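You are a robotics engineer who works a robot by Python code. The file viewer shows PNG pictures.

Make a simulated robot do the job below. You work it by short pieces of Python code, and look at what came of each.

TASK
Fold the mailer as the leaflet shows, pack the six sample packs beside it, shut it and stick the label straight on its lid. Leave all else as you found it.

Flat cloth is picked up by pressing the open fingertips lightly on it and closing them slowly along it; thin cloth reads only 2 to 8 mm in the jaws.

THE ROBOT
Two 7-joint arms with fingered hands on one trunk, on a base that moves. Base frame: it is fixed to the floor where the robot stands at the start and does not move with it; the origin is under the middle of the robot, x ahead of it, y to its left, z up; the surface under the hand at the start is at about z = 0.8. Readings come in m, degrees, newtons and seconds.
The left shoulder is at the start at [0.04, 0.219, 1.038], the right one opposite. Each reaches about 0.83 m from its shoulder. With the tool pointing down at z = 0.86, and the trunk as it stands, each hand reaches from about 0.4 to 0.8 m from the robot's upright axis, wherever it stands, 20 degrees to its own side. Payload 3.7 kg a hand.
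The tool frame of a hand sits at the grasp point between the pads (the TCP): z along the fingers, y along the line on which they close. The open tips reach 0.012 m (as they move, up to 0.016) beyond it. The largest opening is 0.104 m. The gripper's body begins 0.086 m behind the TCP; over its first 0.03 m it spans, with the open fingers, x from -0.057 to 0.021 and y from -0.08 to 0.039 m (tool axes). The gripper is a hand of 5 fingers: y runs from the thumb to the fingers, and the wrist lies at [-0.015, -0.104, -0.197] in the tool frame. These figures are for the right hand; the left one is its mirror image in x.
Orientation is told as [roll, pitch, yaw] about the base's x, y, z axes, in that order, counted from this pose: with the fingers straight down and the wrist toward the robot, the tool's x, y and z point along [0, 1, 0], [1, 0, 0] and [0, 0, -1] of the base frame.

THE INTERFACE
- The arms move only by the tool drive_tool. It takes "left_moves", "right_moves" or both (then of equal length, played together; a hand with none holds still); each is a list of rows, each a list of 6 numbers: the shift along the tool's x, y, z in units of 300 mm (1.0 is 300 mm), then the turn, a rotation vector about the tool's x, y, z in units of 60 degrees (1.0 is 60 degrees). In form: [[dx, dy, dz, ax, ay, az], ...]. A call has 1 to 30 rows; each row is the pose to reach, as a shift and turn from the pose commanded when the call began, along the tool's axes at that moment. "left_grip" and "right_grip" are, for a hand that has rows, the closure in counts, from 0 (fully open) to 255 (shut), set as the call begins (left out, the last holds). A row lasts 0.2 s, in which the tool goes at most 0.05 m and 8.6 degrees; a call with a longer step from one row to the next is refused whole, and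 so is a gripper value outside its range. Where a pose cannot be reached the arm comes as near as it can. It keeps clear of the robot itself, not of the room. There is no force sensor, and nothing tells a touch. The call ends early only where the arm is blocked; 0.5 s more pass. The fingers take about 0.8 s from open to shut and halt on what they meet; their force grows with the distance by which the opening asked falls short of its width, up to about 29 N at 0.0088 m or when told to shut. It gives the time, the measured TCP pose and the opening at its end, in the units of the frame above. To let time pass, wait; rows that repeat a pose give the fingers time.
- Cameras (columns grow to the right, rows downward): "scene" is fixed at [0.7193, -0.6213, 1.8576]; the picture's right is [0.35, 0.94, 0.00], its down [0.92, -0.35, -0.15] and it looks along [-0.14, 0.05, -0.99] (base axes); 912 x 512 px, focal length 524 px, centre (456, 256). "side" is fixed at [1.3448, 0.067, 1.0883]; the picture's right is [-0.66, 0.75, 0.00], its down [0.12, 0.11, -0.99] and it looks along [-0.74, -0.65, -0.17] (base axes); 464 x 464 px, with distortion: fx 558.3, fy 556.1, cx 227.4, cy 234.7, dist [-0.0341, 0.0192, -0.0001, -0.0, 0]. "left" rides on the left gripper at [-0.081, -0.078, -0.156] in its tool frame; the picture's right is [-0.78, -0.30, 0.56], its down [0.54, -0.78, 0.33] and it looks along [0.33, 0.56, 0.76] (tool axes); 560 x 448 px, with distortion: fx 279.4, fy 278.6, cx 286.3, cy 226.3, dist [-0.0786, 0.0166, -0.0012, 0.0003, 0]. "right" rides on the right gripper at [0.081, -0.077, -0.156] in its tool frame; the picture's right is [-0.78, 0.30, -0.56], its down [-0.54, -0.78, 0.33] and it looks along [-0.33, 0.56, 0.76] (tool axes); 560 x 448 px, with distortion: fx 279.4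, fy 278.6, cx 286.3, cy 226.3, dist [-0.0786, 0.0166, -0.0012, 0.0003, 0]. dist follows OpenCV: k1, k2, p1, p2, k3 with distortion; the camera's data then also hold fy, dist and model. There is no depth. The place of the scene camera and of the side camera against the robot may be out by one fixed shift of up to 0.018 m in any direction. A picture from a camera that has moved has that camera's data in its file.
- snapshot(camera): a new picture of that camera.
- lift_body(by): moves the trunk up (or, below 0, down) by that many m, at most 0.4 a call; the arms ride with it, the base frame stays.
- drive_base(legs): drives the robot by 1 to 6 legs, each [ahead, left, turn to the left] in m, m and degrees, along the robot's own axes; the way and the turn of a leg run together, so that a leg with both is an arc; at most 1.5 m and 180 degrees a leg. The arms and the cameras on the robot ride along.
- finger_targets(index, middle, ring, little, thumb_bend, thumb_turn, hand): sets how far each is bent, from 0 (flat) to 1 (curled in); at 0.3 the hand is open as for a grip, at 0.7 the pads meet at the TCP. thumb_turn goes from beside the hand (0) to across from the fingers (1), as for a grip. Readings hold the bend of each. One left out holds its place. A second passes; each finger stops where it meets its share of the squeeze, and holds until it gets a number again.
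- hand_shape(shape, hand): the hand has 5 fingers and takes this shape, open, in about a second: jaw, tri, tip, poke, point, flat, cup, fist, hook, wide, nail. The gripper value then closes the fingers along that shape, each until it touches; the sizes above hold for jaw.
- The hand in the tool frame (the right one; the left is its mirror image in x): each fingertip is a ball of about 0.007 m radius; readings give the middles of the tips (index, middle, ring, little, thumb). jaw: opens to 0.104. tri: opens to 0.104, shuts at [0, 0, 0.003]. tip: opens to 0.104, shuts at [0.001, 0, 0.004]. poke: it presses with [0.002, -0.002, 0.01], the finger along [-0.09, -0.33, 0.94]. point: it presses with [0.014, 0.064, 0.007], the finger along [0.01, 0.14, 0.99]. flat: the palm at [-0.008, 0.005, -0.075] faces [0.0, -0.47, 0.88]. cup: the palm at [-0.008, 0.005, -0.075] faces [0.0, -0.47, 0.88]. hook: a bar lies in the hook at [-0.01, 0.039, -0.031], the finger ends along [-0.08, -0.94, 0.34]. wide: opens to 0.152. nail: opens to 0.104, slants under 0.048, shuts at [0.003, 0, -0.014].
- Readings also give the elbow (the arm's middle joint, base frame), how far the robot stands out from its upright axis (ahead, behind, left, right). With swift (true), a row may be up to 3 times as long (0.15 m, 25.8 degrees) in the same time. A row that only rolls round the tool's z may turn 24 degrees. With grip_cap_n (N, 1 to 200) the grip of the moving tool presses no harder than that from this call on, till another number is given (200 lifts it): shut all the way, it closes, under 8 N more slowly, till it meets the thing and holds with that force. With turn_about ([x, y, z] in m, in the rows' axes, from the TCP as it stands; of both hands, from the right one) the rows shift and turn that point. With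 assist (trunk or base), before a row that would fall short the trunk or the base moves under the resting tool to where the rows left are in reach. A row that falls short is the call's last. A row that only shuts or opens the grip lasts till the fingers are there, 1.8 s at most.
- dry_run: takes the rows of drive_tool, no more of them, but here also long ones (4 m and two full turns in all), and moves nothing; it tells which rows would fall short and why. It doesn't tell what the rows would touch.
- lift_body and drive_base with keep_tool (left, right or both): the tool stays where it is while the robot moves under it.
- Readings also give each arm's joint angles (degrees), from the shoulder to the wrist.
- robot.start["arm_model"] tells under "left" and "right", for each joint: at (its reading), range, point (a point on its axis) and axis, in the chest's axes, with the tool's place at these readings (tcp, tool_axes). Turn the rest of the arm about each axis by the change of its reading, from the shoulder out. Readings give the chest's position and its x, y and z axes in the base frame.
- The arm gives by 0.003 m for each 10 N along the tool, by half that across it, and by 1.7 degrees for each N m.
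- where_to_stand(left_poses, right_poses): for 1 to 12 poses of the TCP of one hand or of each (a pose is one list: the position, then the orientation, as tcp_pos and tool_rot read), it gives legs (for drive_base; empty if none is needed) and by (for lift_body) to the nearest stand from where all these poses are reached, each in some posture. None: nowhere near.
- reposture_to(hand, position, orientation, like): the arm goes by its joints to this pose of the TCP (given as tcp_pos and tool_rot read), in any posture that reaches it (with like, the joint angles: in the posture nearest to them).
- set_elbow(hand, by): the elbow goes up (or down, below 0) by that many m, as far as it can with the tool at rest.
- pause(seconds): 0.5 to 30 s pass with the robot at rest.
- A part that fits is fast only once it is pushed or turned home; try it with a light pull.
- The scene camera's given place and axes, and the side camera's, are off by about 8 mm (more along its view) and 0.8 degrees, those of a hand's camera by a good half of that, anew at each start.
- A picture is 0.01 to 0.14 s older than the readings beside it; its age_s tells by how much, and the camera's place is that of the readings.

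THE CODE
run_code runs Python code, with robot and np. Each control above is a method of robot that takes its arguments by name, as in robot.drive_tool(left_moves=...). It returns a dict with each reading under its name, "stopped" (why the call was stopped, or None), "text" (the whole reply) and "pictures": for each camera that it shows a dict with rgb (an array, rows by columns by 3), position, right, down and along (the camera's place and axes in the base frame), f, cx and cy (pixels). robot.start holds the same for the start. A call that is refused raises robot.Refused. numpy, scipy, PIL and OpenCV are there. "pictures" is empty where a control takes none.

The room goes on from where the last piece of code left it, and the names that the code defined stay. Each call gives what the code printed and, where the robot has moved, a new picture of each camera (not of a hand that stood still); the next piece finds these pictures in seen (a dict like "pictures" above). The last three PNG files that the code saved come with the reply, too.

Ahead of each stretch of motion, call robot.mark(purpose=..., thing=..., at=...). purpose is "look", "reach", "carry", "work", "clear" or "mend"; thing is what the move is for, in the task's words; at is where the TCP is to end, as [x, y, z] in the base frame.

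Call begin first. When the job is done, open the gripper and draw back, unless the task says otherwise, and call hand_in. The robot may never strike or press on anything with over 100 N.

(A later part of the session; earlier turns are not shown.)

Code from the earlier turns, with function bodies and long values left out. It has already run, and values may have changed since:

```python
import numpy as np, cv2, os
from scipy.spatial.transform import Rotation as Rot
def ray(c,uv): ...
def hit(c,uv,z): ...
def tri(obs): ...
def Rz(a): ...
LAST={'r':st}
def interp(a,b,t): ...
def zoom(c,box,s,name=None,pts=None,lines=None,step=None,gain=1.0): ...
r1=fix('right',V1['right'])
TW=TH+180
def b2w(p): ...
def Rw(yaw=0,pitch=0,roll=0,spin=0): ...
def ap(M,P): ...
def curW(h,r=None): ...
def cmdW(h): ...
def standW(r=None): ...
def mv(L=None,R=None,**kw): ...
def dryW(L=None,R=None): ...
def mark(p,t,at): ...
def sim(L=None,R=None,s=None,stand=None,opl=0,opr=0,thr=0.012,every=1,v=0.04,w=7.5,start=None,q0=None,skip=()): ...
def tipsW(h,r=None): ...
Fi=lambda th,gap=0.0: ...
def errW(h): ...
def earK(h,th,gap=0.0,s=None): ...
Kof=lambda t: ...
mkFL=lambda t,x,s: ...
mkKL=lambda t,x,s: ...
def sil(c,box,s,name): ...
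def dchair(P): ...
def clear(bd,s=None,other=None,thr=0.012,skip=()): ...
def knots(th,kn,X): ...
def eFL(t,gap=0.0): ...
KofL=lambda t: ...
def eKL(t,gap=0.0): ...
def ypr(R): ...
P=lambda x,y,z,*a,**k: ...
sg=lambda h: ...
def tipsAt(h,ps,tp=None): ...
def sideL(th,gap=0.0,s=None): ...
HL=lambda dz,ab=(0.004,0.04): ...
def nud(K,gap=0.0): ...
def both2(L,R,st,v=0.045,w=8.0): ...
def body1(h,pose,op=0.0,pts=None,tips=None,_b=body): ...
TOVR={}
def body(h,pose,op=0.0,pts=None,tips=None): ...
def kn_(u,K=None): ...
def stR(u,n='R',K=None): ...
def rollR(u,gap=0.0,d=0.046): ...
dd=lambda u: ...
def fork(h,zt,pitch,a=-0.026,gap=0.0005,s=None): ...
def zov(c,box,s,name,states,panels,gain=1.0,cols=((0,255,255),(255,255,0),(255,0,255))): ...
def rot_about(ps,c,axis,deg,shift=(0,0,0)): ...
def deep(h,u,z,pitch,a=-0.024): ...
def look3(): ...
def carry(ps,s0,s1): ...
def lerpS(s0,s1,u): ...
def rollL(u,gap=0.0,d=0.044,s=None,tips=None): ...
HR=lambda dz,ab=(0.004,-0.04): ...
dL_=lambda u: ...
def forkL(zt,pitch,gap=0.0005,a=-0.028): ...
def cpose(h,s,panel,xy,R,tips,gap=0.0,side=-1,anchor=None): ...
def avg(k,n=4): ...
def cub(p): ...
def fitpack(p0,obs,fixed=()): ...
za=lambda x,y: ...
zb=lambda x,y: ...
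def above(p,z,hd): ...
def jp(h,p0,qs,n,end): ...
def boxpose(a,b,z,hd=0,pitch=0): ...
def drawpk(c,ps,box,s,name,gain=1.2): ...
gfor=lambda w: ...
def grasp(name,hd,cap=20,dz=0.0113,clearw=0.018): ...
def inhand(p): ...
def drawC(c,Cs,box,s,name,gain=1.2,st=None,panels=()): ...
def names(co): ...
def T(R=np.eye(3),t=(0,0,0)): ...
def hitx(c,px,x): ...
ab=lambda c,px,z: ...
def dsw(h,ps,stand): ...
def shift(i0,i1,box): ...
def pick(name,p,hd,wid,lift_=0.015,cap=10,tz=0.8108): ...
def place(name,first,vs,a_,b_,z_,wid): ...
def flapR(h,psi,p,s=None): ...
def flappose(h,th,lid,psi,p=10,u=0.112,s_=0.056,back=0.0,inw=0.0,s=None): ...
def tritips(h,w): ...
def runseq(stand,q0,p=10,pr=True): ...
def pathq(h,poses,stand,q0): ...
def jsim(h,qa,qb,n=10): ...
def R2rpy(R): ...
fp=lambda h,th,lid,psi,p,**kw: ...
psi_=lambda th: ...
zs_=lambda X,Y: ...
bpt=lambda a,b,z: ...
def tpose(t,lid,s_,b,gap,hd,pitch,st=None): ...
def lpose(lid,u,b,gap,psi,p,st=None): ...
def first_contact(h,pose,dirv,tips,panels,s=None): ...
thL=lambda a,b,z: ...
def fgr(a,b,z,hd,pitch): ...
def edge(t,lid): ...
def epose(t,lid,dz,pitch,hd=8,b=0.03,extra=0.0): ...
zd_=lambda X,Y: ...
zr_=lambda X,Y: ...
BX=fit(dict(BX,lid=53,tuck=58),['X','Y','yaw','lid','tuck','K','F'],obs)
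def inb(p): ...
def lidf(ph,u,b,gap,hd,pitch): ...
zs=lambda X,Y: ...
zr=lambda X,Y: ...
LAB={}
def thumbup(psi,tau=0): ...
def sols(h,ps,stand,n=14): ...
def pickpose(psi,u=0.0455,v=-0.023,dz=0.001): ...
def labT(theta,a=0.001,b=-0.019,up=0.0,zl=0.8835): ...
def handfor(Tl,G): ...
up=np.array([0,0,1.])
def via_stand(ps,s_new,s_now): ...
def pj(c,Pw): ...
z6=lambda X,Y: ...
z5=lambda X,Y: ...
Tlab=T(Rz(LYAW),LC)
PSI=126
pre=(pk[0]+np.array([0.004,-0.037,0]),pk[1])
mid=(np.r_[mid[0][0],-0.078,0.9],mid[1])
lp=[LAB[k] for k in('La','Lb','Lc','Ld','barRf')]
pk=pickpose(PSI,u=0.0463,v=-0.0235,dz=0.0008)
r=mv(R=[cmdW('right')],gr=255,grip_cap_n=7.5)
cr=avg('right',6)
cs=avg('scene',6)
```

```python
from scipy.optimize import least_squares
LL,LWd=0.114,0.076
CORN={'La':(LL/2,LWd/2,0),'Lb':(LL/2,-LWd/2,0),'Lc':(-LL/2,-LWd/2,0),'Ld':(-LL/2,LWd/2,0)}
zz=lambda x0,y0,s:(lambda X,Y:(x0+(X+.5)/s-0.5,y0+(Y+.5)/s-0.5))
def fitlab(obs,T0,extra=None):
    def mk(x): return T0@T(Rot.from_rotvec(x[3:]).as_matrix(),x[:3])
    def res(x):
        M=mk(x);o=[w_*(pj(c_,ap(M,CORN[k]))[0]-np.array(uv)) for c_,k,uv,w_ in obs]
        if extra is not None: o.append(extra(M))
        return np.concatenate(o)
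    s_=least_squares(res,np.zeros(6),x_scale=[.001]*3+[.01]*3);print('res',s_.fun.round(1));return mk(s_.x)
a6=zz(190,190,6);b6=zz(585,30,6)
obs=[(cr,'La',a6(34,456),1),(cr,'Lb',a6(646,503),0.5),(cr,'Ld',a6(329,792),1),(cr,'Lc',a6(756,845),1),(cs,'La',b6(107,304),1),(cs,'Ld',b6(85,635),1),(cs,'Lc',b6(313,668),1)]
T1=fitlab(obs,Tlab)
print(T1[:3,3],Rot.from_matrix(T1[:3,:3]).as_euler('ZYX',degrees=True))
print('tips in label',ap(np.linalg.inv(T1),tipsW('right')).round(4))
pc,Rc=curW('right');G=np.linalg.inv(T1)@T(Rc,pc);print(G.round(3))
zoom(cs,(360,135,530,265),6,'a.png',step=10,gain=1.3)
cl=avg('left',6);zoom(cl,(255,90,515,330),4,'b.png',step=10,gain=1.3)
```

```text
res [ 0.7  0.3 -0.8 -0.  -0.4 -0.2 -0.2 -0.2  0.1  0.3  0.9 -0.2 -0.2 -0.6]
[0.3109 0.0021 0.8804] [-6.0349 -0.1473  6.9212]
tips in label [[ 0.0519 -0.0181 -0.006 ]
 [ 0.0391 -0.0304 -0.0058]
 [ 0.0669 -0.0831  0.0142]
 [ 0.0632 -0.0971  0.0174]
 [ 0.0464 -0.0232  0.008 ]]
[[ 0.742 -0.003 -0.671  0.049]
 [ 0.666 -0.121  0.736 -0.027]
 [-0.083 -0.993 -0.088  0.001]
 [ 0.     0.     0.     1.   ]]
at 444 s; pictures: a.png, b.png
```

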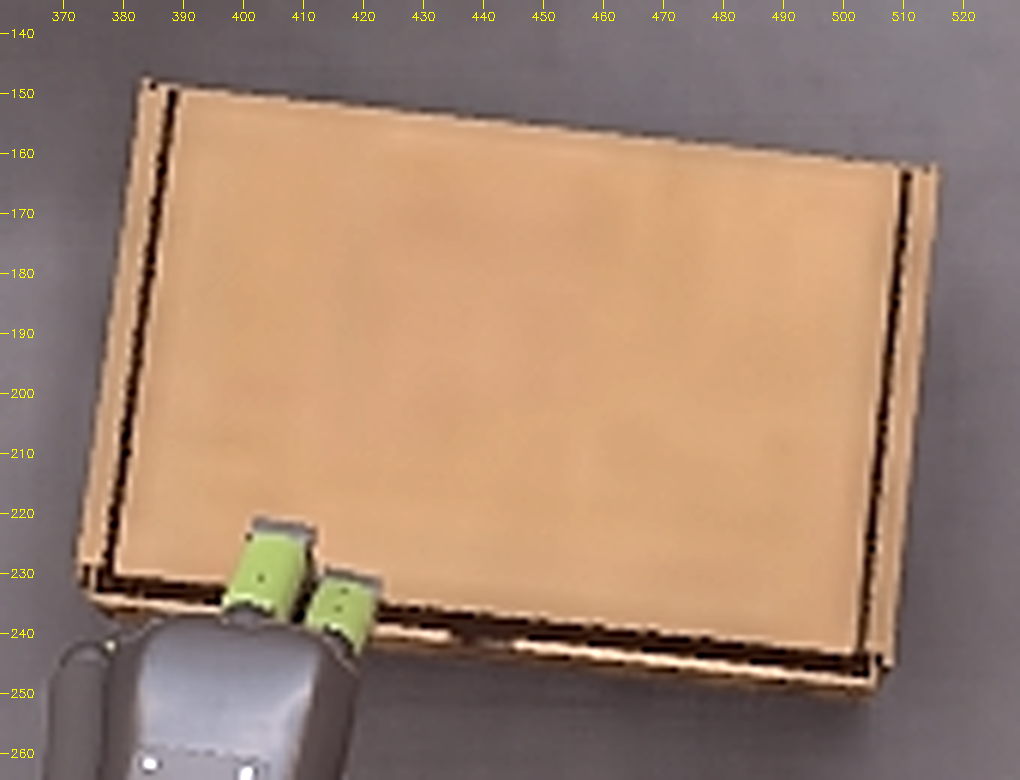

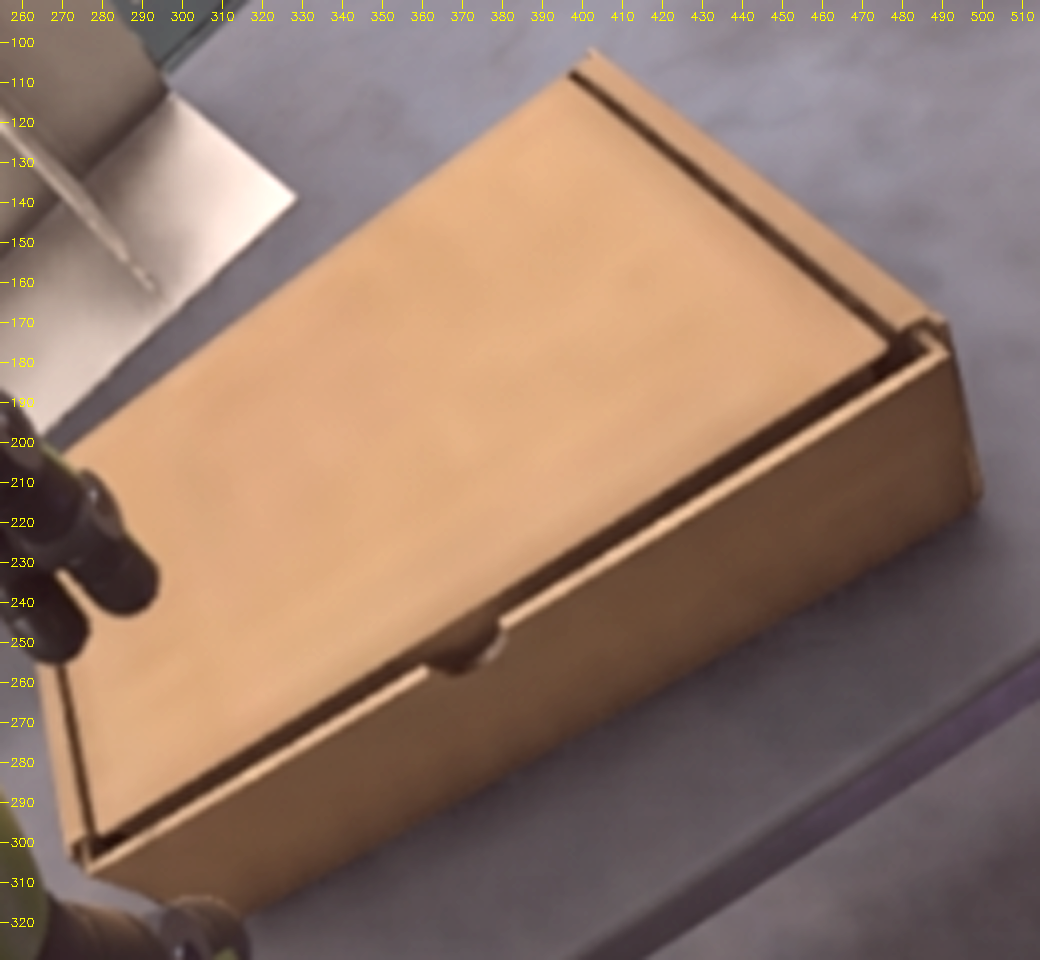

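```python
s6=zz(360,135,6);l4=zz(255,90,4)
LID={}
for k,a_,b_ in(('BR',(901,169),(567,78)),('FR',(855,651),(890,346)),('FL',(114,573),(99,836))):
    p_,e_=tri([(cs,s6(*a_)),(cl,l4(*b_))]);LID[k]=b2w(p_);print(k,LID[k].round(4),e_,inb(LID[k]))
for k,a_,z_ in(('BL',(178,90),0.884),('BR',(901,169),0.884),('FR',(855,651),0.882),('FL',(114,573),0.882)):
    p_=b2w(hit(cs,s6(*a_),z_));print(k,p_.round(4),inb(p_))
zoom(r1,(262,120,352,200),11,'a.png',step=10)
zoom(r1,(158,38,243,118),11,'b.png',step=10)
```

```text
BR [0.2059 0.222  0.8809] [0.0007, 0.0007] [ 0.0806 -0.1184  0.8809]
FR [0.0473 0.2412 0.8805] [0.001, 0.001] [-0.0791 -0.1196  0.8805]
FL [0.0769 0.477  0.8789] [0.0002, 0.0002] [-0.0797  0.1181  0.8789]
BL [0.2349 0.4566 0.884 ] [0.0796 0.118  0.884 ]
BR [0.2051 0.223  0.884 ] [ 0.0797 -0.1175  0.884 ]
FR [0.0476 0.2422 0.882 ] [-0.0789 -0.1185  0.882 ]
FL [0.0762 0.4767 0.882 ] [-0.0804  0.1177  0.882 ]
at 444 s; pictures: a.png, b.png
```

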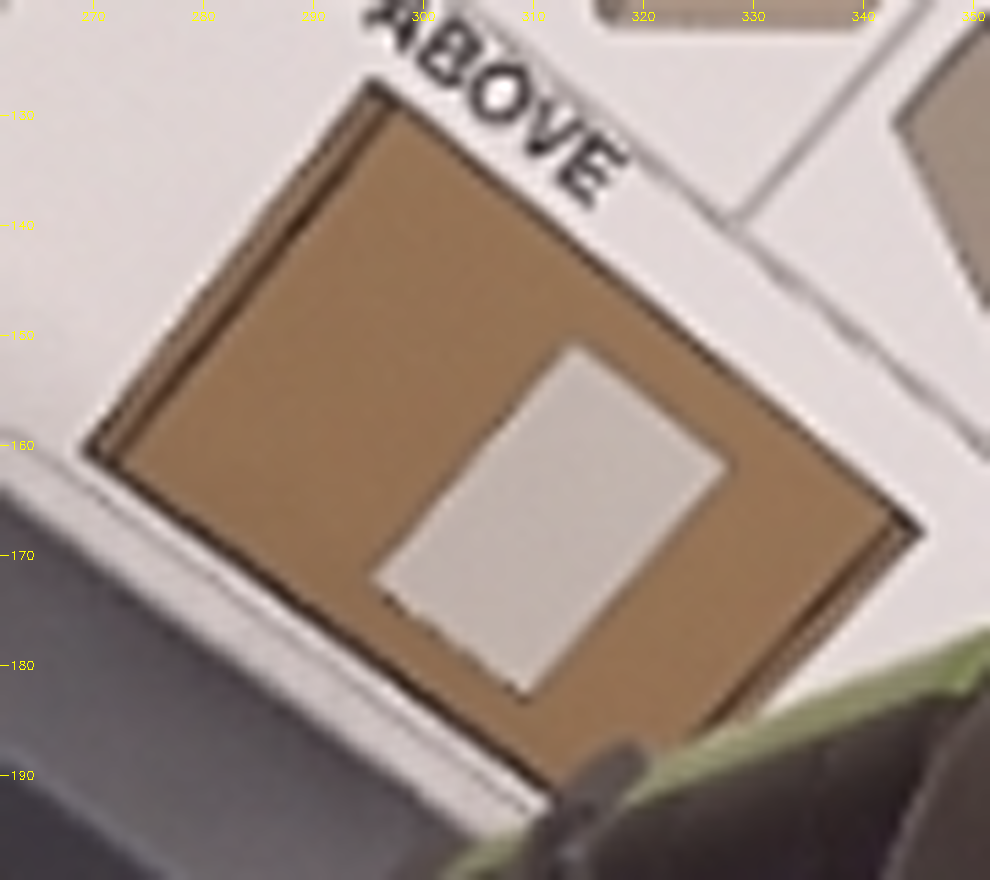

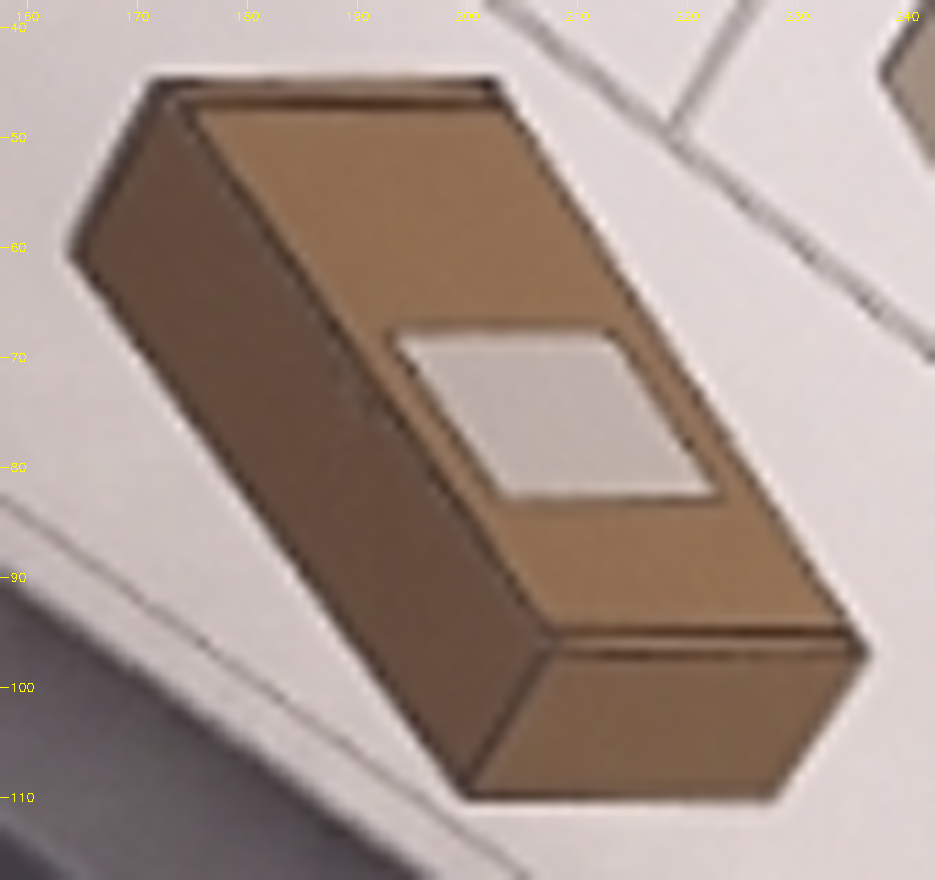

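```python
f11=zz(262,120,11)
def nrm(c_,uv):
    o,d=ray(c_,uv);return np.array([d@np.array(c_['right']),d@np.array(c_['down']),d@np.array(c_['along'])])/(d@np.array(c_['along']))
TLc,TRc,BLc,b1,r1_=[nrm(r1,f11(*x)) for x in((374,82),(921,530),(85,451),(548,798),(752,708))]
BRc=np.cross(np.cross(BLc,b1),np.cross(TRc,r1_));BRc/=BRc[2]
Hm=cv2.getPerspectiveTransform(np.float32([x[:2] for x in(TLc,TRc,BRc,BLc)]),np.float32([(-0.1305,0.0835),(0.1305,0.0835),(0.1305,-0.0835),(-0.1305,-0.0835)]))
lc=np.array([(lambda v:v[:2]/v[2])(Hm@nrm(r1,f11(*x))) for x in((575,342),(727,465),(526,698),(369,578))]);print(lc.round(4),lc.mean(0))
ZL=0.881
def fingerback(ps):
    "lowest points of the closed hand over the lid"
    pts=np.array([[-0.009,0.030,-0.005],[-0.009,0.046,-0.025],[-0.009,0.052,-0.045],[-0.009,0.045,-0.07],[0.008,0.046,-0.025],[0.008,0.05,-0.045],[-0.032,0.035,-0.03],[-0.032,0.042,-0.07],[-0.05,0.035,-0.08],[-0.047,0.03,-0.045]])
    return ((pts@ps[1].T+ps[0])[:,2]-ZL).round(3)
for th in (15,18,20,22,25):
    pl=handfor(labT(th,a=0,zl=ZL),G);print(th,pl[0].round(3),fingerback(pl))
```

```text
[[-0.0159  0.0575]
 [ 0.0578  0.0575]
 [ 0.0606 -0.0572]
 [-0.017  -0.0571]] [0.0214 0.0002]
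15 [0.18  0.299 0.909] [-0.    -0.011 -0.011  0.002 -0.009 -0.007 -0.001  0.002  0.01   0.006]
18 [0.178 0.299 0.914] [ 0.005 -0.004 -0.004  0.01  -0.002  0.     0.004  0.009  0.016  0.011]
20 [0.177 0.299 0.918] [0.009 0.    0.001 0.015 0.003 0.006 0.008 0.014 0.02  0.015]
22 [0.175 0.299 0.921] [0.013 0.004 0.006 0.02  0.008 0.011 0.012 0.018 0.025 0.018]
25 [0.173 0.3   0.926] [0.018 0.011 0.013 0.028 0.015 0.019 0.017 0.025 0.031 0.023]
at 444 s; pictures: none, as the robot has not moved
```

```python
pc,Rc=curW('right')
def tool_at_x(uv,x):
    o,d=ray(cr,uv);o=Rc.T@(b2w(o)-pc);d=Rc.T@(Rz(-TW)@d);return (o+d*(x-o[0])/d[0]).round(4)
for nm,uv in(('DIP',a6(512,340)),('PIP',a6(652,195)),('PIP back',a6(683,126)),('DIP back',a6(530,279)),('prox back',a6(880,5))):
    print(nm,tool_at_x(uv,0.017))
TH_=21
AB=dict(a=0.0,b=-0.020,zl=ZL)
BX['yaw']+=0.15;Rb=Rz(BX['yaw'])
c0=cmdW('right')
hov=handfor(labT(TH_,up=0.015,**AB),G);hov2=handfor(labT(TH_,up=0.045,**AB),G)
w1=(c0[0]+np.array([0.002,0.0,0.03]),c0[1]);w2=interp((c0[0]+up*0.07,c0[1]),hov2,0.12);w3=interp((c0[0]+up*0.07,c0[1]),hov2,0.88)
CAR=[w1,w2,w3,hov]
Gi=np.linalg.inv(G)
for ps in CAR: print(ps[0].round(3),ap(T(ps[1],ps[0])@Gi,np.array(list(CORN.values())))[:,2].round(3),round(dsw('right',ps,standW()),3))
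sim(R=CAR,s=BX,opl=0.5,opr=0.0,thr=0.03,v=0.035,every=2)
dryW(R=CAR)
```

```text
DIP [ 0.017   0.0149 -0.0073]
PIP [ 0.017   0.0271 -0.0285]
PIP back [ 0.017   0.0365 -0.0299]
DIP back [ 0.017   0.0244 -0.0055]
prox back [ 0.017   0.0364 -0.0614]
[ 0.358 -0.03   0.907] [0.914 0.905 0.904 0.914] 0.58
[0.334 0.01  0.949] [0.955 0.947 0.942 0.95 ] 0.537
[0.198 0.259 0.962] [0.965 0.964 0.928 0.929] 0.433
[0.176 0.298 0.935] [0.937 0.937 0.896 0.896] 0.44
0 r [ 0.358 -0.03   0.907] [ 58  64 -72  45 138 -93  66] disp/tip:-8 disp/fing:-8
2 r [0.334 0.01  0.949] [ 57  70 -64  65 134 -85  80] disp/tip:28 disp/fing:25
4 r [0.304 0.065 0.952] [ 56  70 -62  78 128 -76  90] disp/fing:30
6 r [0.274 0.12  0.955] [ 58  67 -63  88 120 -68 102] 
8 r [0.243 0.176 0.958] [ 63  62 -66  94 110 -63 114] 
10 r [0.213 0.231 0.961] [ 68  54 -71  97 101 -61 127] 
12 r [0.187 0.279 0.949] [ 70  46 -75  97  92 -59 136] K/tip:29 K/fing:27 lid/tip:25 lid/fing:26
13 r [0.176 0.298 0.935] [ 70  43 -77  96  88 -57 139] K/tip:21 K/fing:18 lid/tip:11 lid/fing:12 dR/fing:30
DRY: every row is in reach
at 444 s; pictures: scene, side
```

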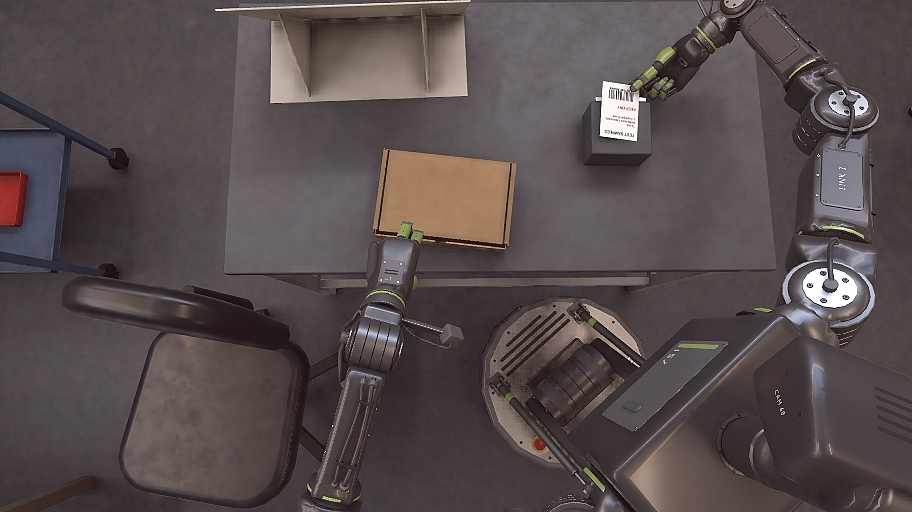

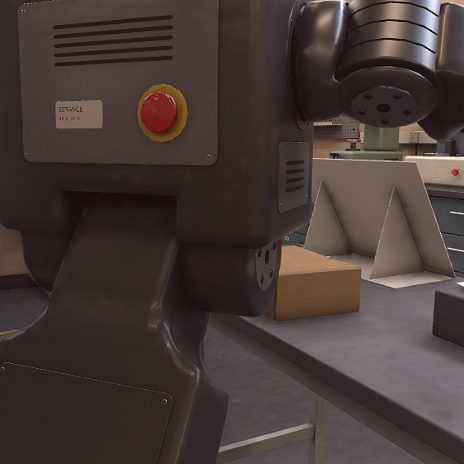

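```python
TOVR['right']=tritips('right',0.0)
CAR[0]=(c0[0]+np.array([0.002,0.0,0.042]),c0[1])
mark('carry','label',handfor(labT(TH_,**AB),G)[0])
r=mv(R=CAR,v=[0.021,0.035,0.04,0.022])
cr=avg('right',6);cs=avg('scene',6);cl=avg('left',6)
def labnow():
    pc,Rc=curW('right');return T(Rc,pc)@np.linalg.inv(G)
Tn=labnow();lq=ap(Tn,np.array(list(CORN.values())));print([inb(x) for x in lq])
zoom(cr,(180,230,340,360),6,'a.png',pts=list(pj(cr,lq)),step=10)
zoom(cs,(400,130,540,250),7,'b.png',pts=list(pj(cs,lq)),step=10,gain=1.0)
zoom(cl,(290,90,470,250),5,'c.png',pts=list(pj(cl,lq)),step=10,gain=1.0)
```

```text
t 448.5 stopped None stand [-0.265 -0.002 40.2    1.17 ]
  l [0.0045 0.4094 0.9793] err mm [-1.3  1.2 -2.2] deg 0.1 w 0.0522 q [ 77  61 -78 118  76 -45  12] elb [-0.42  0.5   1.14] bend [0.5, 0.5, 0.95, 0.96, 0.52, 1.0]
  r [0.177  0.2989 0.935 ] err mm [0.8 0.6 0.4] deg 0.3 w 0.0 q [ 80  43 -90  95  95 -50 138] elb [ 0.22 -0.14  1.13] bend [0.71, 0.7, 1.0, 1.0, 0.7, 1.0]
[array([0.0499, 0.0189, 0.937 ]), array([ 0.0503, -0.0571,  0.9373]), array([-0.0561, -0.0579,  0.8964]), array([-0.0566,  0.0181,  0.8961])]
at 448 s; pictures: scene, right, side, a.png, b.png, c.png
```

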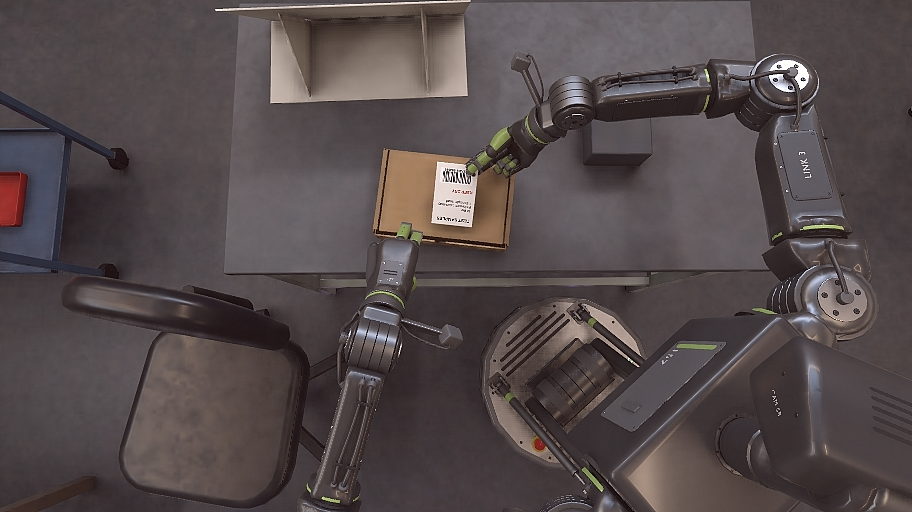

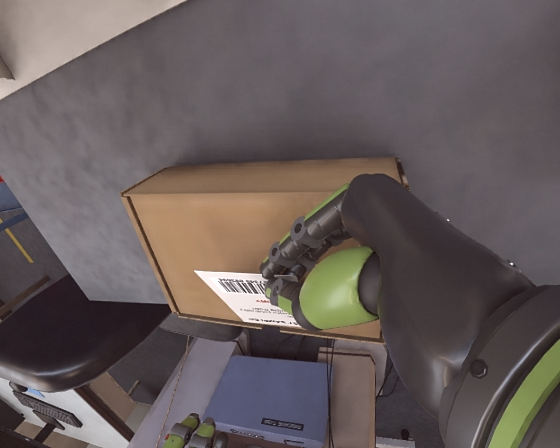

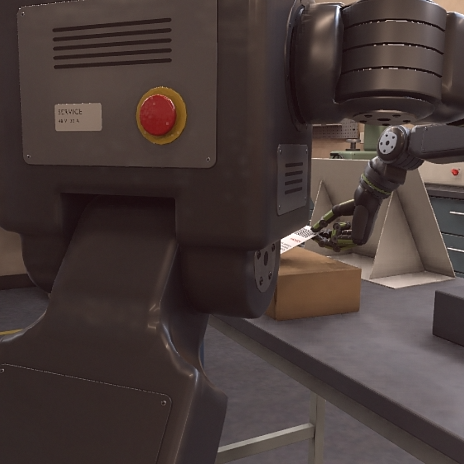

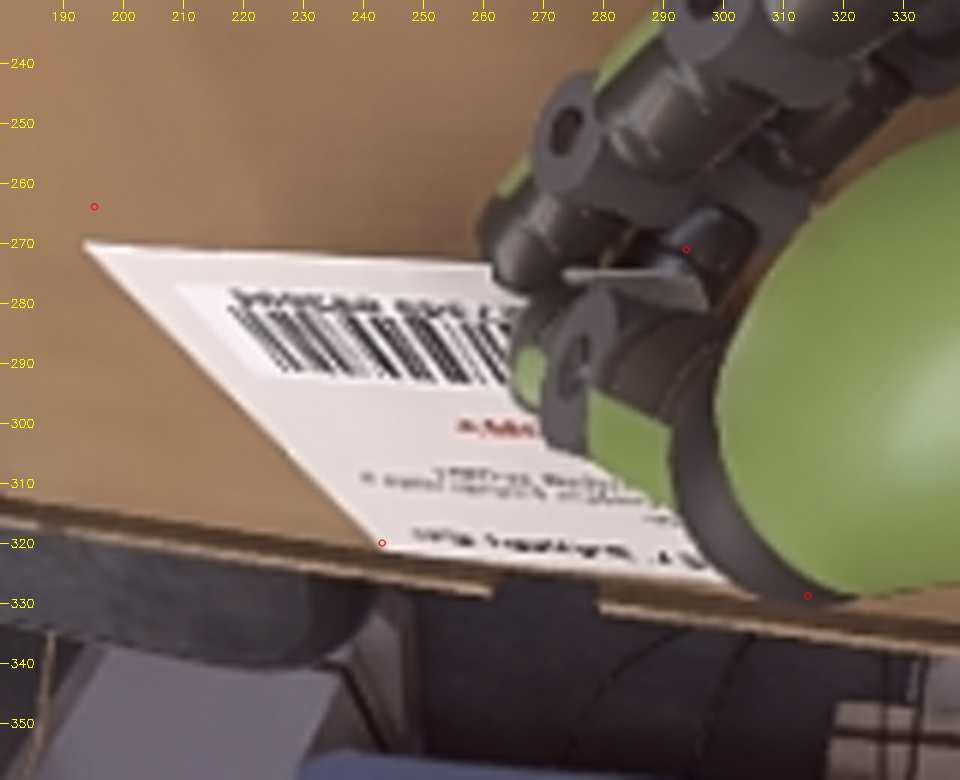

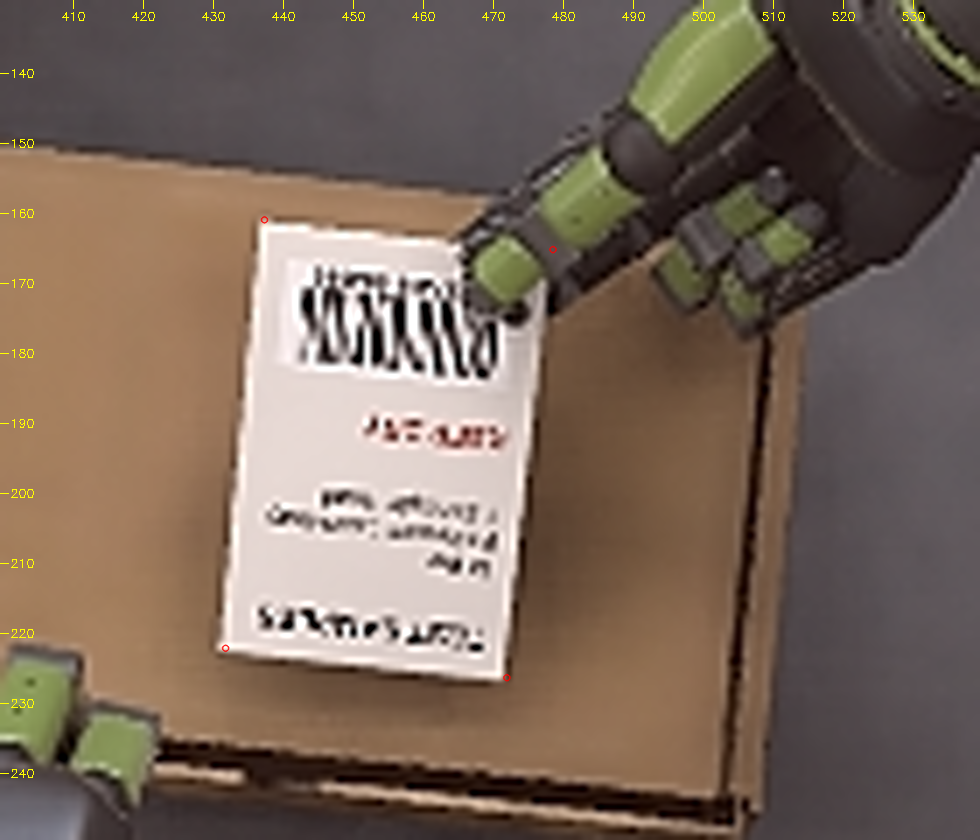

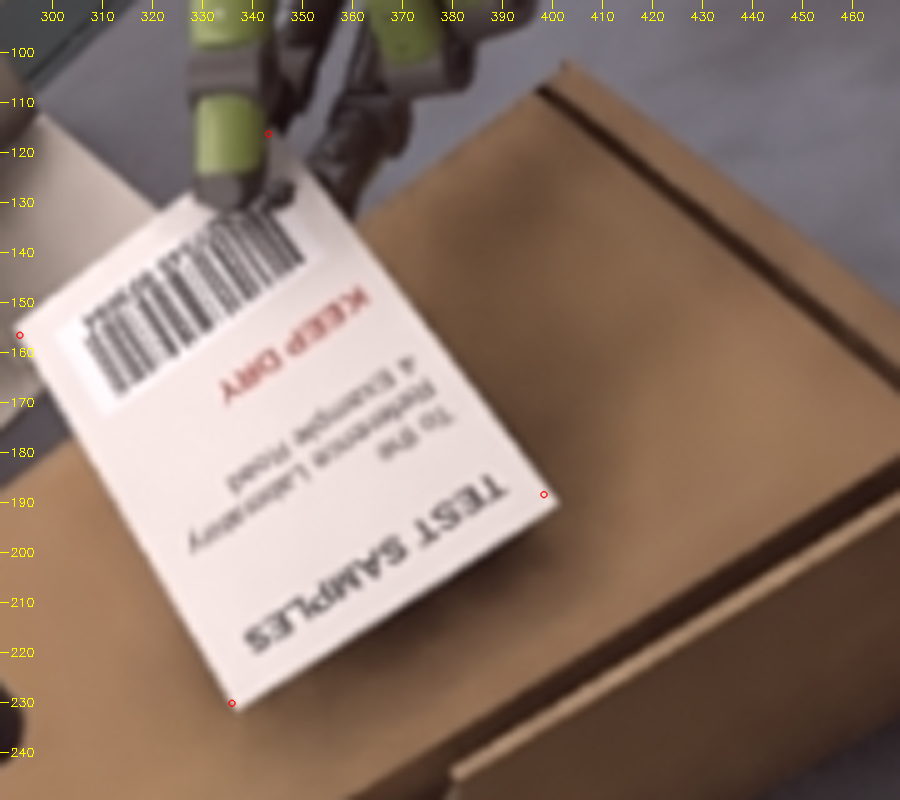

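```python
a6=zz(180,230,6);b7=zz(400,130,7);l5=zz(290,90,5)
obs=[(cr,'La',a6(80,240),1),(cr,'Lb',a6(693,275),0.3),(cr,'Ld',a6(385,549),1),(cs,'La',b7(260,221),2),(cs,'Ld',b7(217,651),2),(cs,'Lc',b7(505,683),2),(cl,'La',l5(12,331),0.7),(cl,'Ld',l5(237,714),0.7),(cl,'Lc',l5(561,503),0.7)]
T2=fitlab(obs,Tn)
print([inb(x) for x in ap(T2,np.array(list(CORN.values())))],Rot.from_matrix(Rb.T@T2[:3,:3]).as_euler('ZYX',degrees=True))
print('tips in label',ap(np.linalg.inv(T2),tipsW('right')).round(4));print(np.array(LAST['r']['right_fingertips']))
for k,a_,b_ in(('La',b7(260,221),l5(12,331)),('Ld',b7(217,651),l5(237,714)),('Lc',b7(505,683),l5(561,503))):
    p_,e_=tri([(cs,a_),(cl,b_)]);print(k,inb(b2w(p_)),e_)
print('lid BR',inb(b2w(tri([(cs,s6(901,169)),(cl,l5(535,93))])[0])))
cd=avg('side',6);zoom(cd,(270,190,380,290),9,'a.png',step=10,gain=1.5,pts=list(pj(cd,ap(T2,np.array(list(CORN.values()))))))
```

```text
res [ 0.6  0.2 -0.6 -0.1 -0.7 -0.4  0.3  1.2  1.6  0.5 -0.4 -0.6  0.   0.2 -0.7 -0.7 -2.   0.2]
[array([0.047 , 0.0192, 0.9405]), array([ 0.0482, -0.0567,  0.9387]), array([-0.0567, -0.0573,  0.8941]), array([-0.0579,  0.0187,  0.8959])] [  0.1527 -23.0297   1.4632]
tips in label [[ 0.0542 -0.0181 -0.0052]
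 [ 0.0405 -0.0308 -0.0059]
 [ 0.0761 -0.0921  0.0105]
 [ 0.0695 -0.1027  0.0137]
 [ 0.0481 -0.0235  0.0057]]
[[ 0.0095  0.0023  0.0041]
 [-0.0089  0.0054  0.0041]
 [-0.0255 -0.0031 -0.0662]
 [-0.0378 -0.0044 -0.0698]
 [ 0.     -0.0075  0.0034]]
La [0.0483 0.0195 0.94  ] [0.0002, 0.0002]
Ld [-0.0566  0.0198  0.8919] [0.0007, 0.0007]
Lc [-0.057  -0.0587  0.8924] [0.001, 0.001]
lid BR [ 0.0813 -0.1189  0.8787]
at 448 s; pictures: a.png
```

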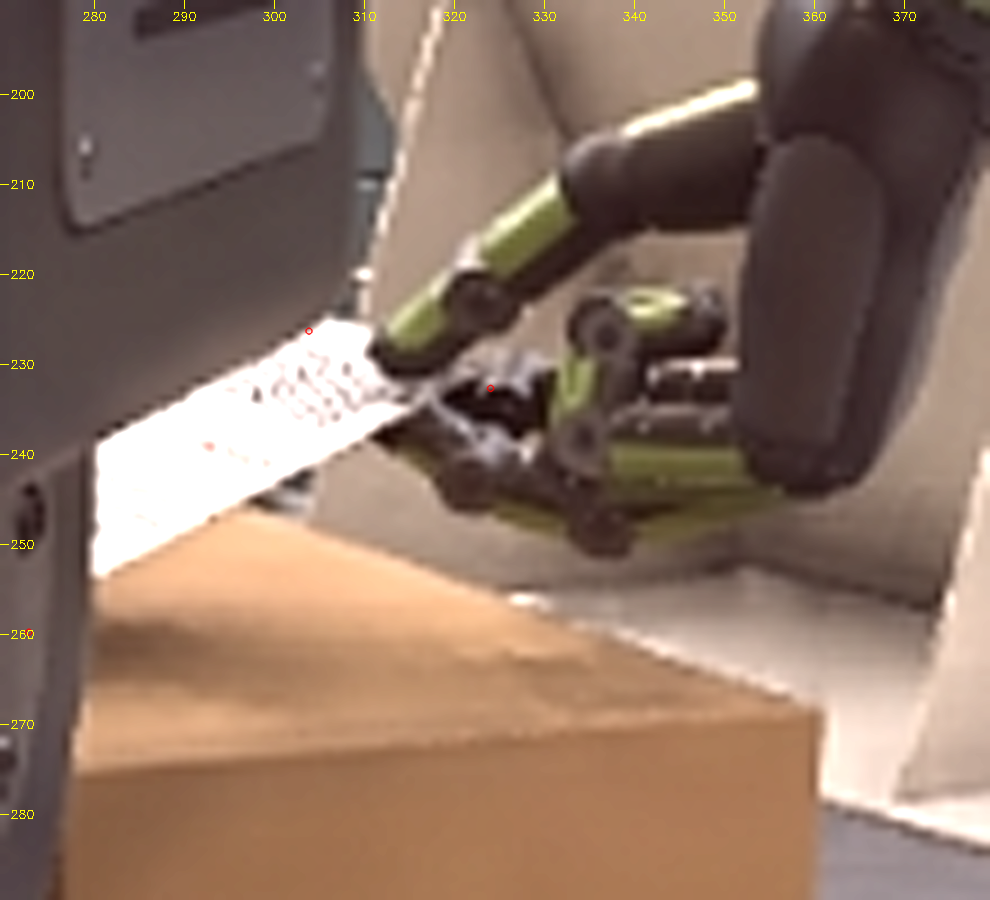

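```python
pc,Rc=curW('right');G=np.linalg.inv(T2)@T(Rc,pc)
TH_=22;ZL=0.8812
pl=handfor(labT(TH_,a=0.0,b=-0.020,zl=ZL),G)
eR=curW('right')[0]-cmdW('right')[0];dR_=cmdW('right')[1]@curW('right')[1].T
plc=(pl[0]-eR*[1,1,0],dR_@pl[1]);print(plc[0]-cmdW('right')[0])
FTL=np.array([0,0.0328,0.0039])
def fgl(a,b,z,hd=0,pitch=12):
    R_=Rw(yaw=BX['yaw']+hd,pitch=pitch);return (bpt(a,b,z)-R_@FTL,R_)
wl=[fgl(-0.064,0.005,0.935),fgl(-0.0485,-0.018,0.903)]
wr=[interp(cmdW('right'),plc,0.7),plc]
TOVR['left']=tritips('left',0.05)
sim(L=wl,R=wr,s=BX,opl=0.5,opr=0,thr=0.02,v=[0.03,0.018])
mark('carry','label',pl[0])
r=mv(L=wl,R=wr,v=[0.03,0.018])
cr=avg('right',4);cs=avg('scene',4);cl=avg('left',4)
Tn=labnow();lq=ap(Tn,np.array(list(CORN.values())));print([inb(x) for x in lq]);print([inb(x) for x in tipsW('left')[[0,1,4]]]);print(np.array(r['right_fingertips']))
zoom(cr,(180,230,340,360),6,'a.png',pts=list(pj(cr,lq)),step=10)
zoom(cs,(400,130,540,250),7,'b.png',pts=list(pj(cs,lq)),step=10,gain=1.0)
zoom(cl,(170,90,390,330),4,'c.png',pts=list(pj(cl,lq)),step=10,gain=1.0)
```

```text
[ 0.0006 -0.0012 -0.0146]
0 l [0.019 0.394 0.965] [ 76  57 -79 118  70 -45  17]  | r [0.176 0.298 0.931] [ 80  43 -90  95  95 -50 138] 
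1 l [0.032 0.381 0.948] [ 74  54 -80 117  64 -45  21]  | r [0.176 0.298 0.928] [ 79  43 -90  95  95 -50 138] 
2 l [0.045 0.367 0.932] [ 72  51 -81 116  59 -45  25]  | r [0.177 0.297 0.924] [ 79  43 -90  94  95 -50 138] K/fing:20 lid/fing:17
3 l [0.05  0.359 0.921] [ 70  49 -81 116  55 -45  27]  | r [0.177 0.297 0.923] [ 79  43 -90  94  95 -50 138] K/fing:18 lid/tip:19 lid/fing:16
4 l [0.054 0.35  0.911] [ 68  48 -81 116  52 -45  29]  | r [0.177 0.297 0.921] [ 78  43 -90  94  95 -50 138] K/fing:17 lid/tip:18 lid/fing:15
5 l [0.058 0.342 0.9  ] [ 67  46 -81 115  50 -45  30] F/tip:17 lid/tip:12 | r [0.177 0.297 0.92 ] [ 78  43 -90  94  95 -50 138] K/fing:16 lid/tip:16 lid/fing:13 dR/fing:20 sR/fing:19 rR/fing:19 iR/fing:19
t 450.0 stopped None stand [-0.263 -0.001 40.2    1.169]
  l [0.0572 0.3423 0.8967] err mm [-0.8  0.3 -3.3] deg 0.3 w 0.0522 q [ 66  46 -81 116  50 -45  30] elb [-0.35  0.49  1.08] bend [0.5, 0.5, 0.95, 0.96, 0.52, 1.0]
  r [0.1775 0.2975 0.9198] err mm [ 0.7  0.5 -0.2] deg 0.3 w 0.0 q [ 79  42 -91  94  95 -50 139] elb [ 0.22 -0.14  1.12] bend [0.71, 0.7, 1.0, 1.0, 0.7, 1.0]
[array([0.0491, 0.0179, 0.9238]), array([ 0.0487, -0.0581,  0.9236]), array([-0.057 , -0.0574,  0.8809]), array([-0.0565,  0.0186,  0.8811])]
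[array([-0.049 , -0.0266,  0.8992]), array([-0.0496, -0.0098,  0.9   ]), array([-0.1147, -0.0169,  0.887 ])]
[[ 0.0095  0.0023  0.0041]
 [-0.0089  0.0054  0.0041]
 [-0.0255 -0.0031 -0.0662]
 [-0.0378 -0.0044 -0.0698]
 [ 0.     -0.0075  0.0034]]
at 450 s; pictures: scene, right, left, side, a.png, b.png, c.png
```

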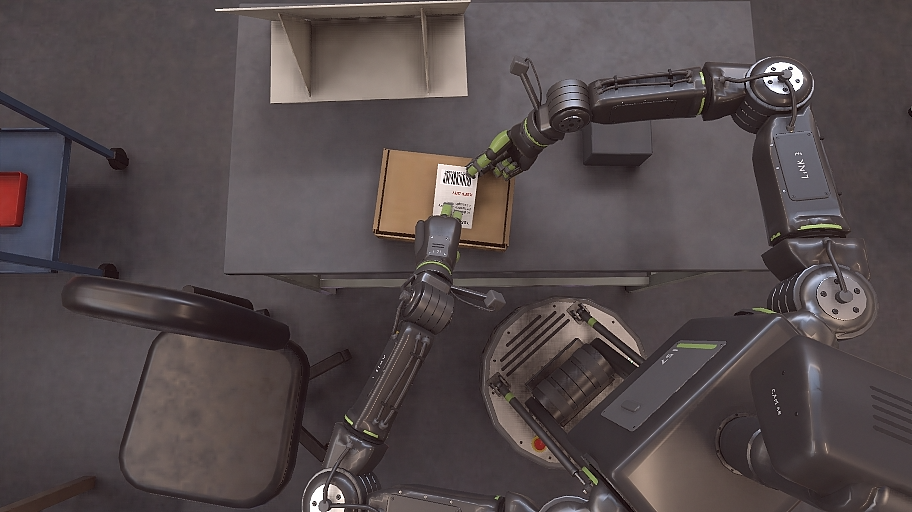

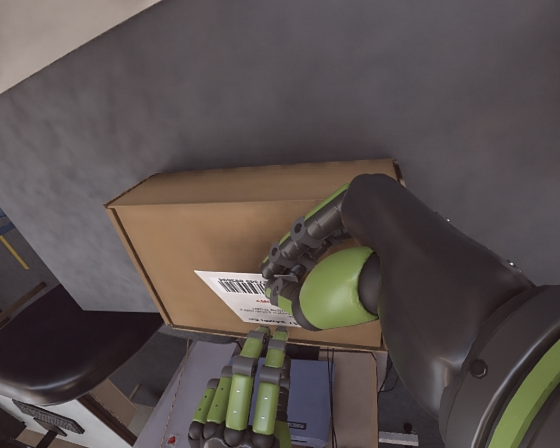

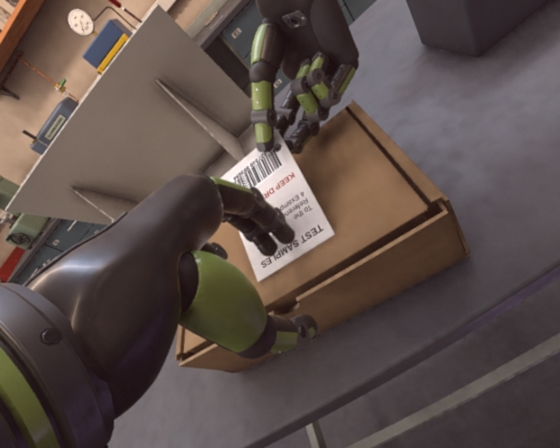

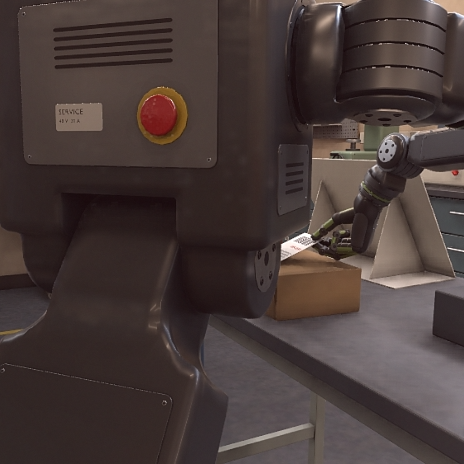

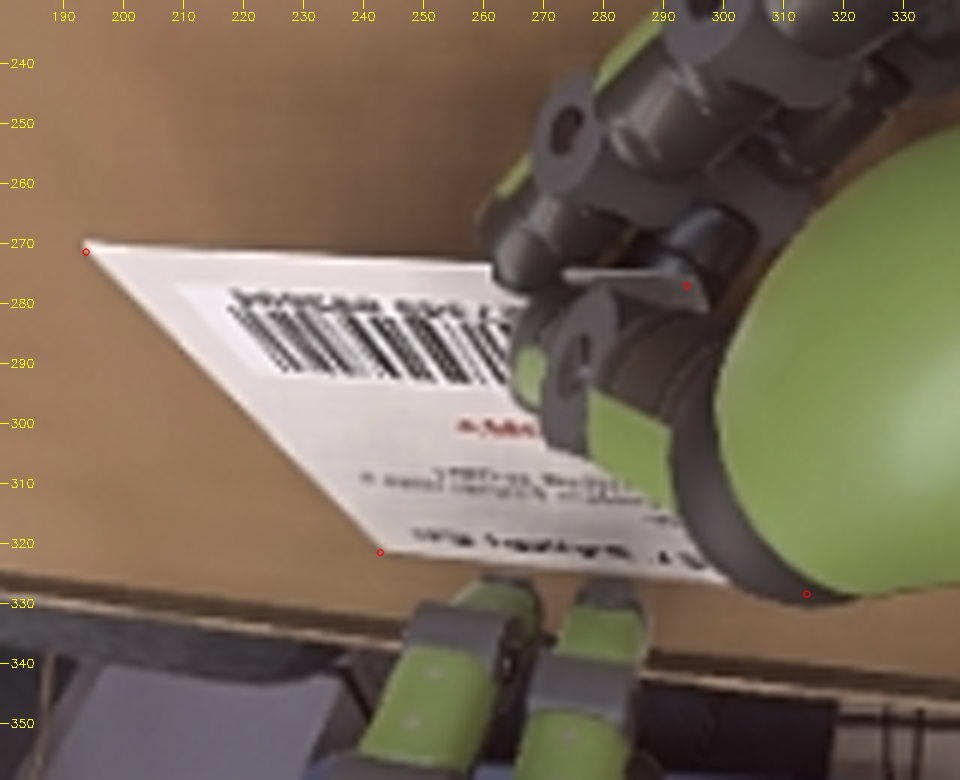

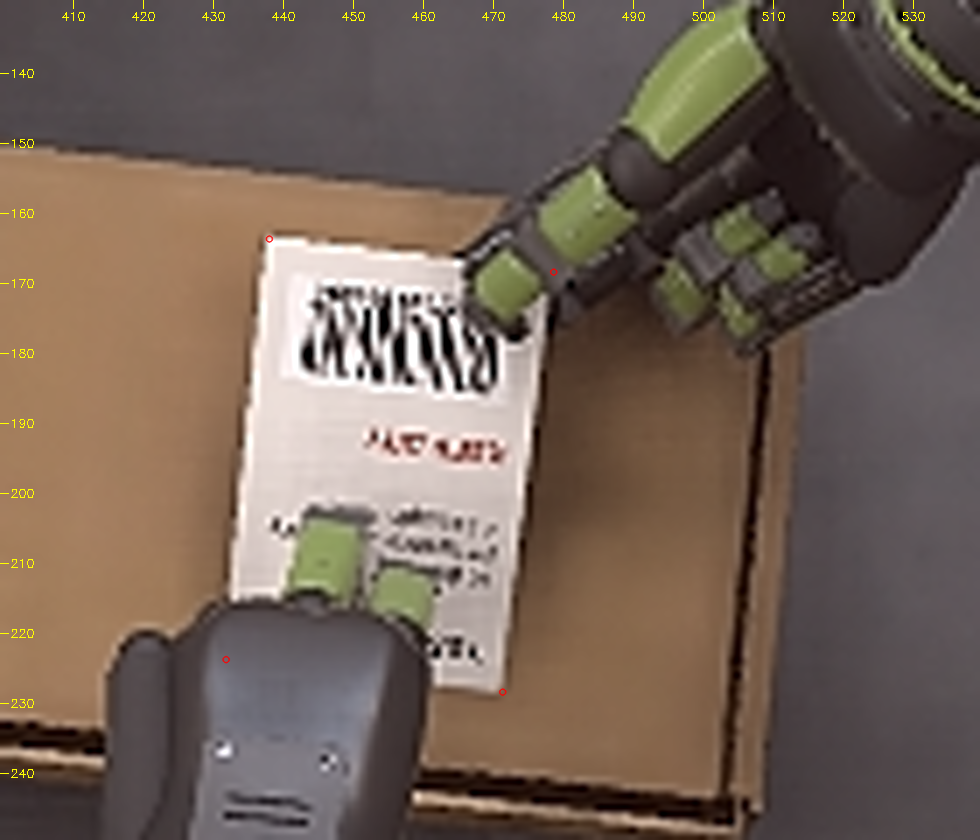

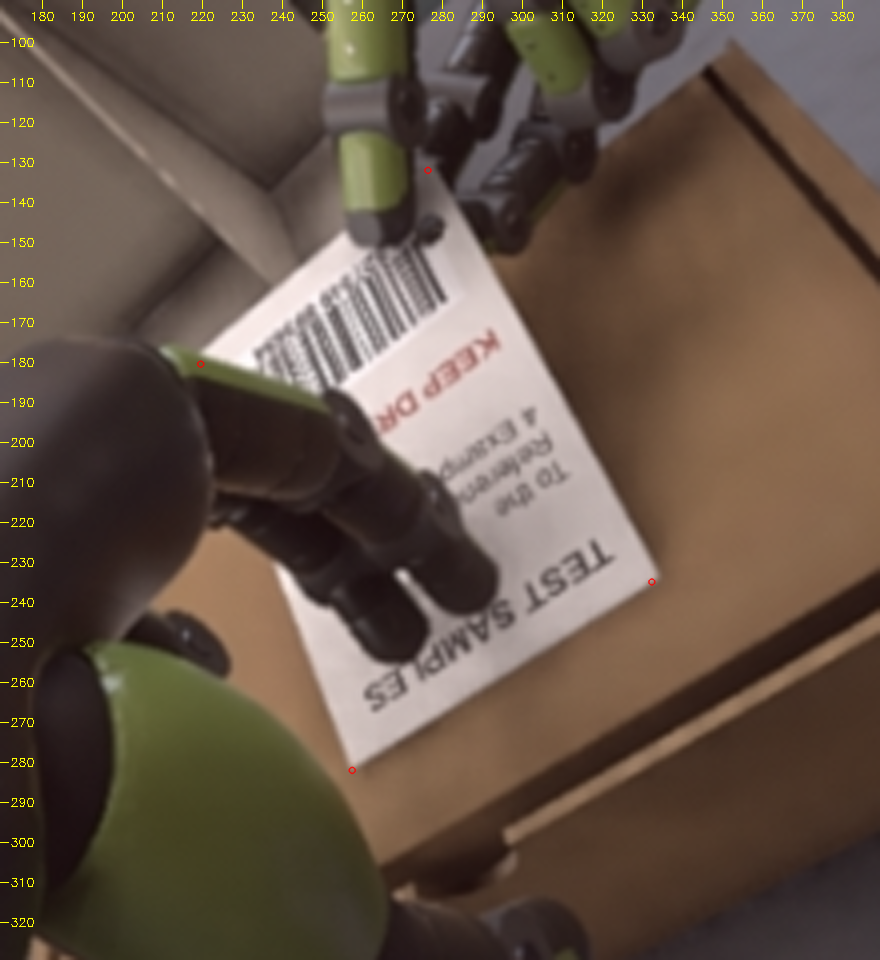

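```python
cl0=cmdW('left')
pin=(cl0[0]+Rb@np.array([0.001,-0.001,0])+np.array([0,0,-0.0095]),cl0[1])
mark('work','label',pin[0])
r=mv(L=[pin],v=0.005)
cr=avg('right',4);cs=avg('scene',4);cl=avg('left',4)
Tn=labnow();lq=ap(Tn,np.array(list(CORN.values())));print([inb(x) for x in lq]);print([inb(x) for x in tipsW('left')[[0,1,4]]]);print(np.array(r['left_fingertips']))
zoom(cr,(180,230,340,360),6,'a.png',pts=list(pj(cr,lq)),step=10)
zoom(cl,(170,90,390,330),4,'c.png',pts=list(pj(cl,lq)),step=10,gain=1.0)
```

```text
t 450.8 stopped None stand [-0.263 -0.001 40.2    1.169]
  l [0.0569 0.3411 0.8902] err mm [-1.9  0.2 -0.3] deg 0.2 w 0.0522 q [ 65  46 -81 115  48 -44  30] elb [-0.35  0.49  1.08] bend [0.5, 0.5, 0.95, 0.96, 0.52, 1.0]
  r [0.1772 0.2972 0.9197] err mm [ 0.4  0.1 -0.3] deg 0.3 w 0.0 q [ 79  42 -91  94  95 -50 139] elb [ 0.22 -0.14  1.12] bend [0.71, 0.7, 1.0, 1.0, 0.7, 1.0]
[array([0.0489, 0.0175, 0.9237]), array([ 0.0484, -0.0585,  0.9236]), array([-0.0572, -0.0578,  0.8806]), array([-0.0567,  0.0182,  0.8808])]
[array([-0.0492, -0.028 ,  0.8927]), array([-0.0496, -0.0112,  0.8935]), array([-0.1147, -0.0181,  0.8804])]
[[-0.0087  0.0329  0.0043]
 [ 0.0081  0.0326  0.0034]
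 [ 0.0247 -0.0066 -0.0546]
 [ 0.0358 -0.0078 -0.0618]
 [ 0.0012 -0.0338  0.0029]]
at 451 s; pictures: scene, left, side, a.png, c.png
```

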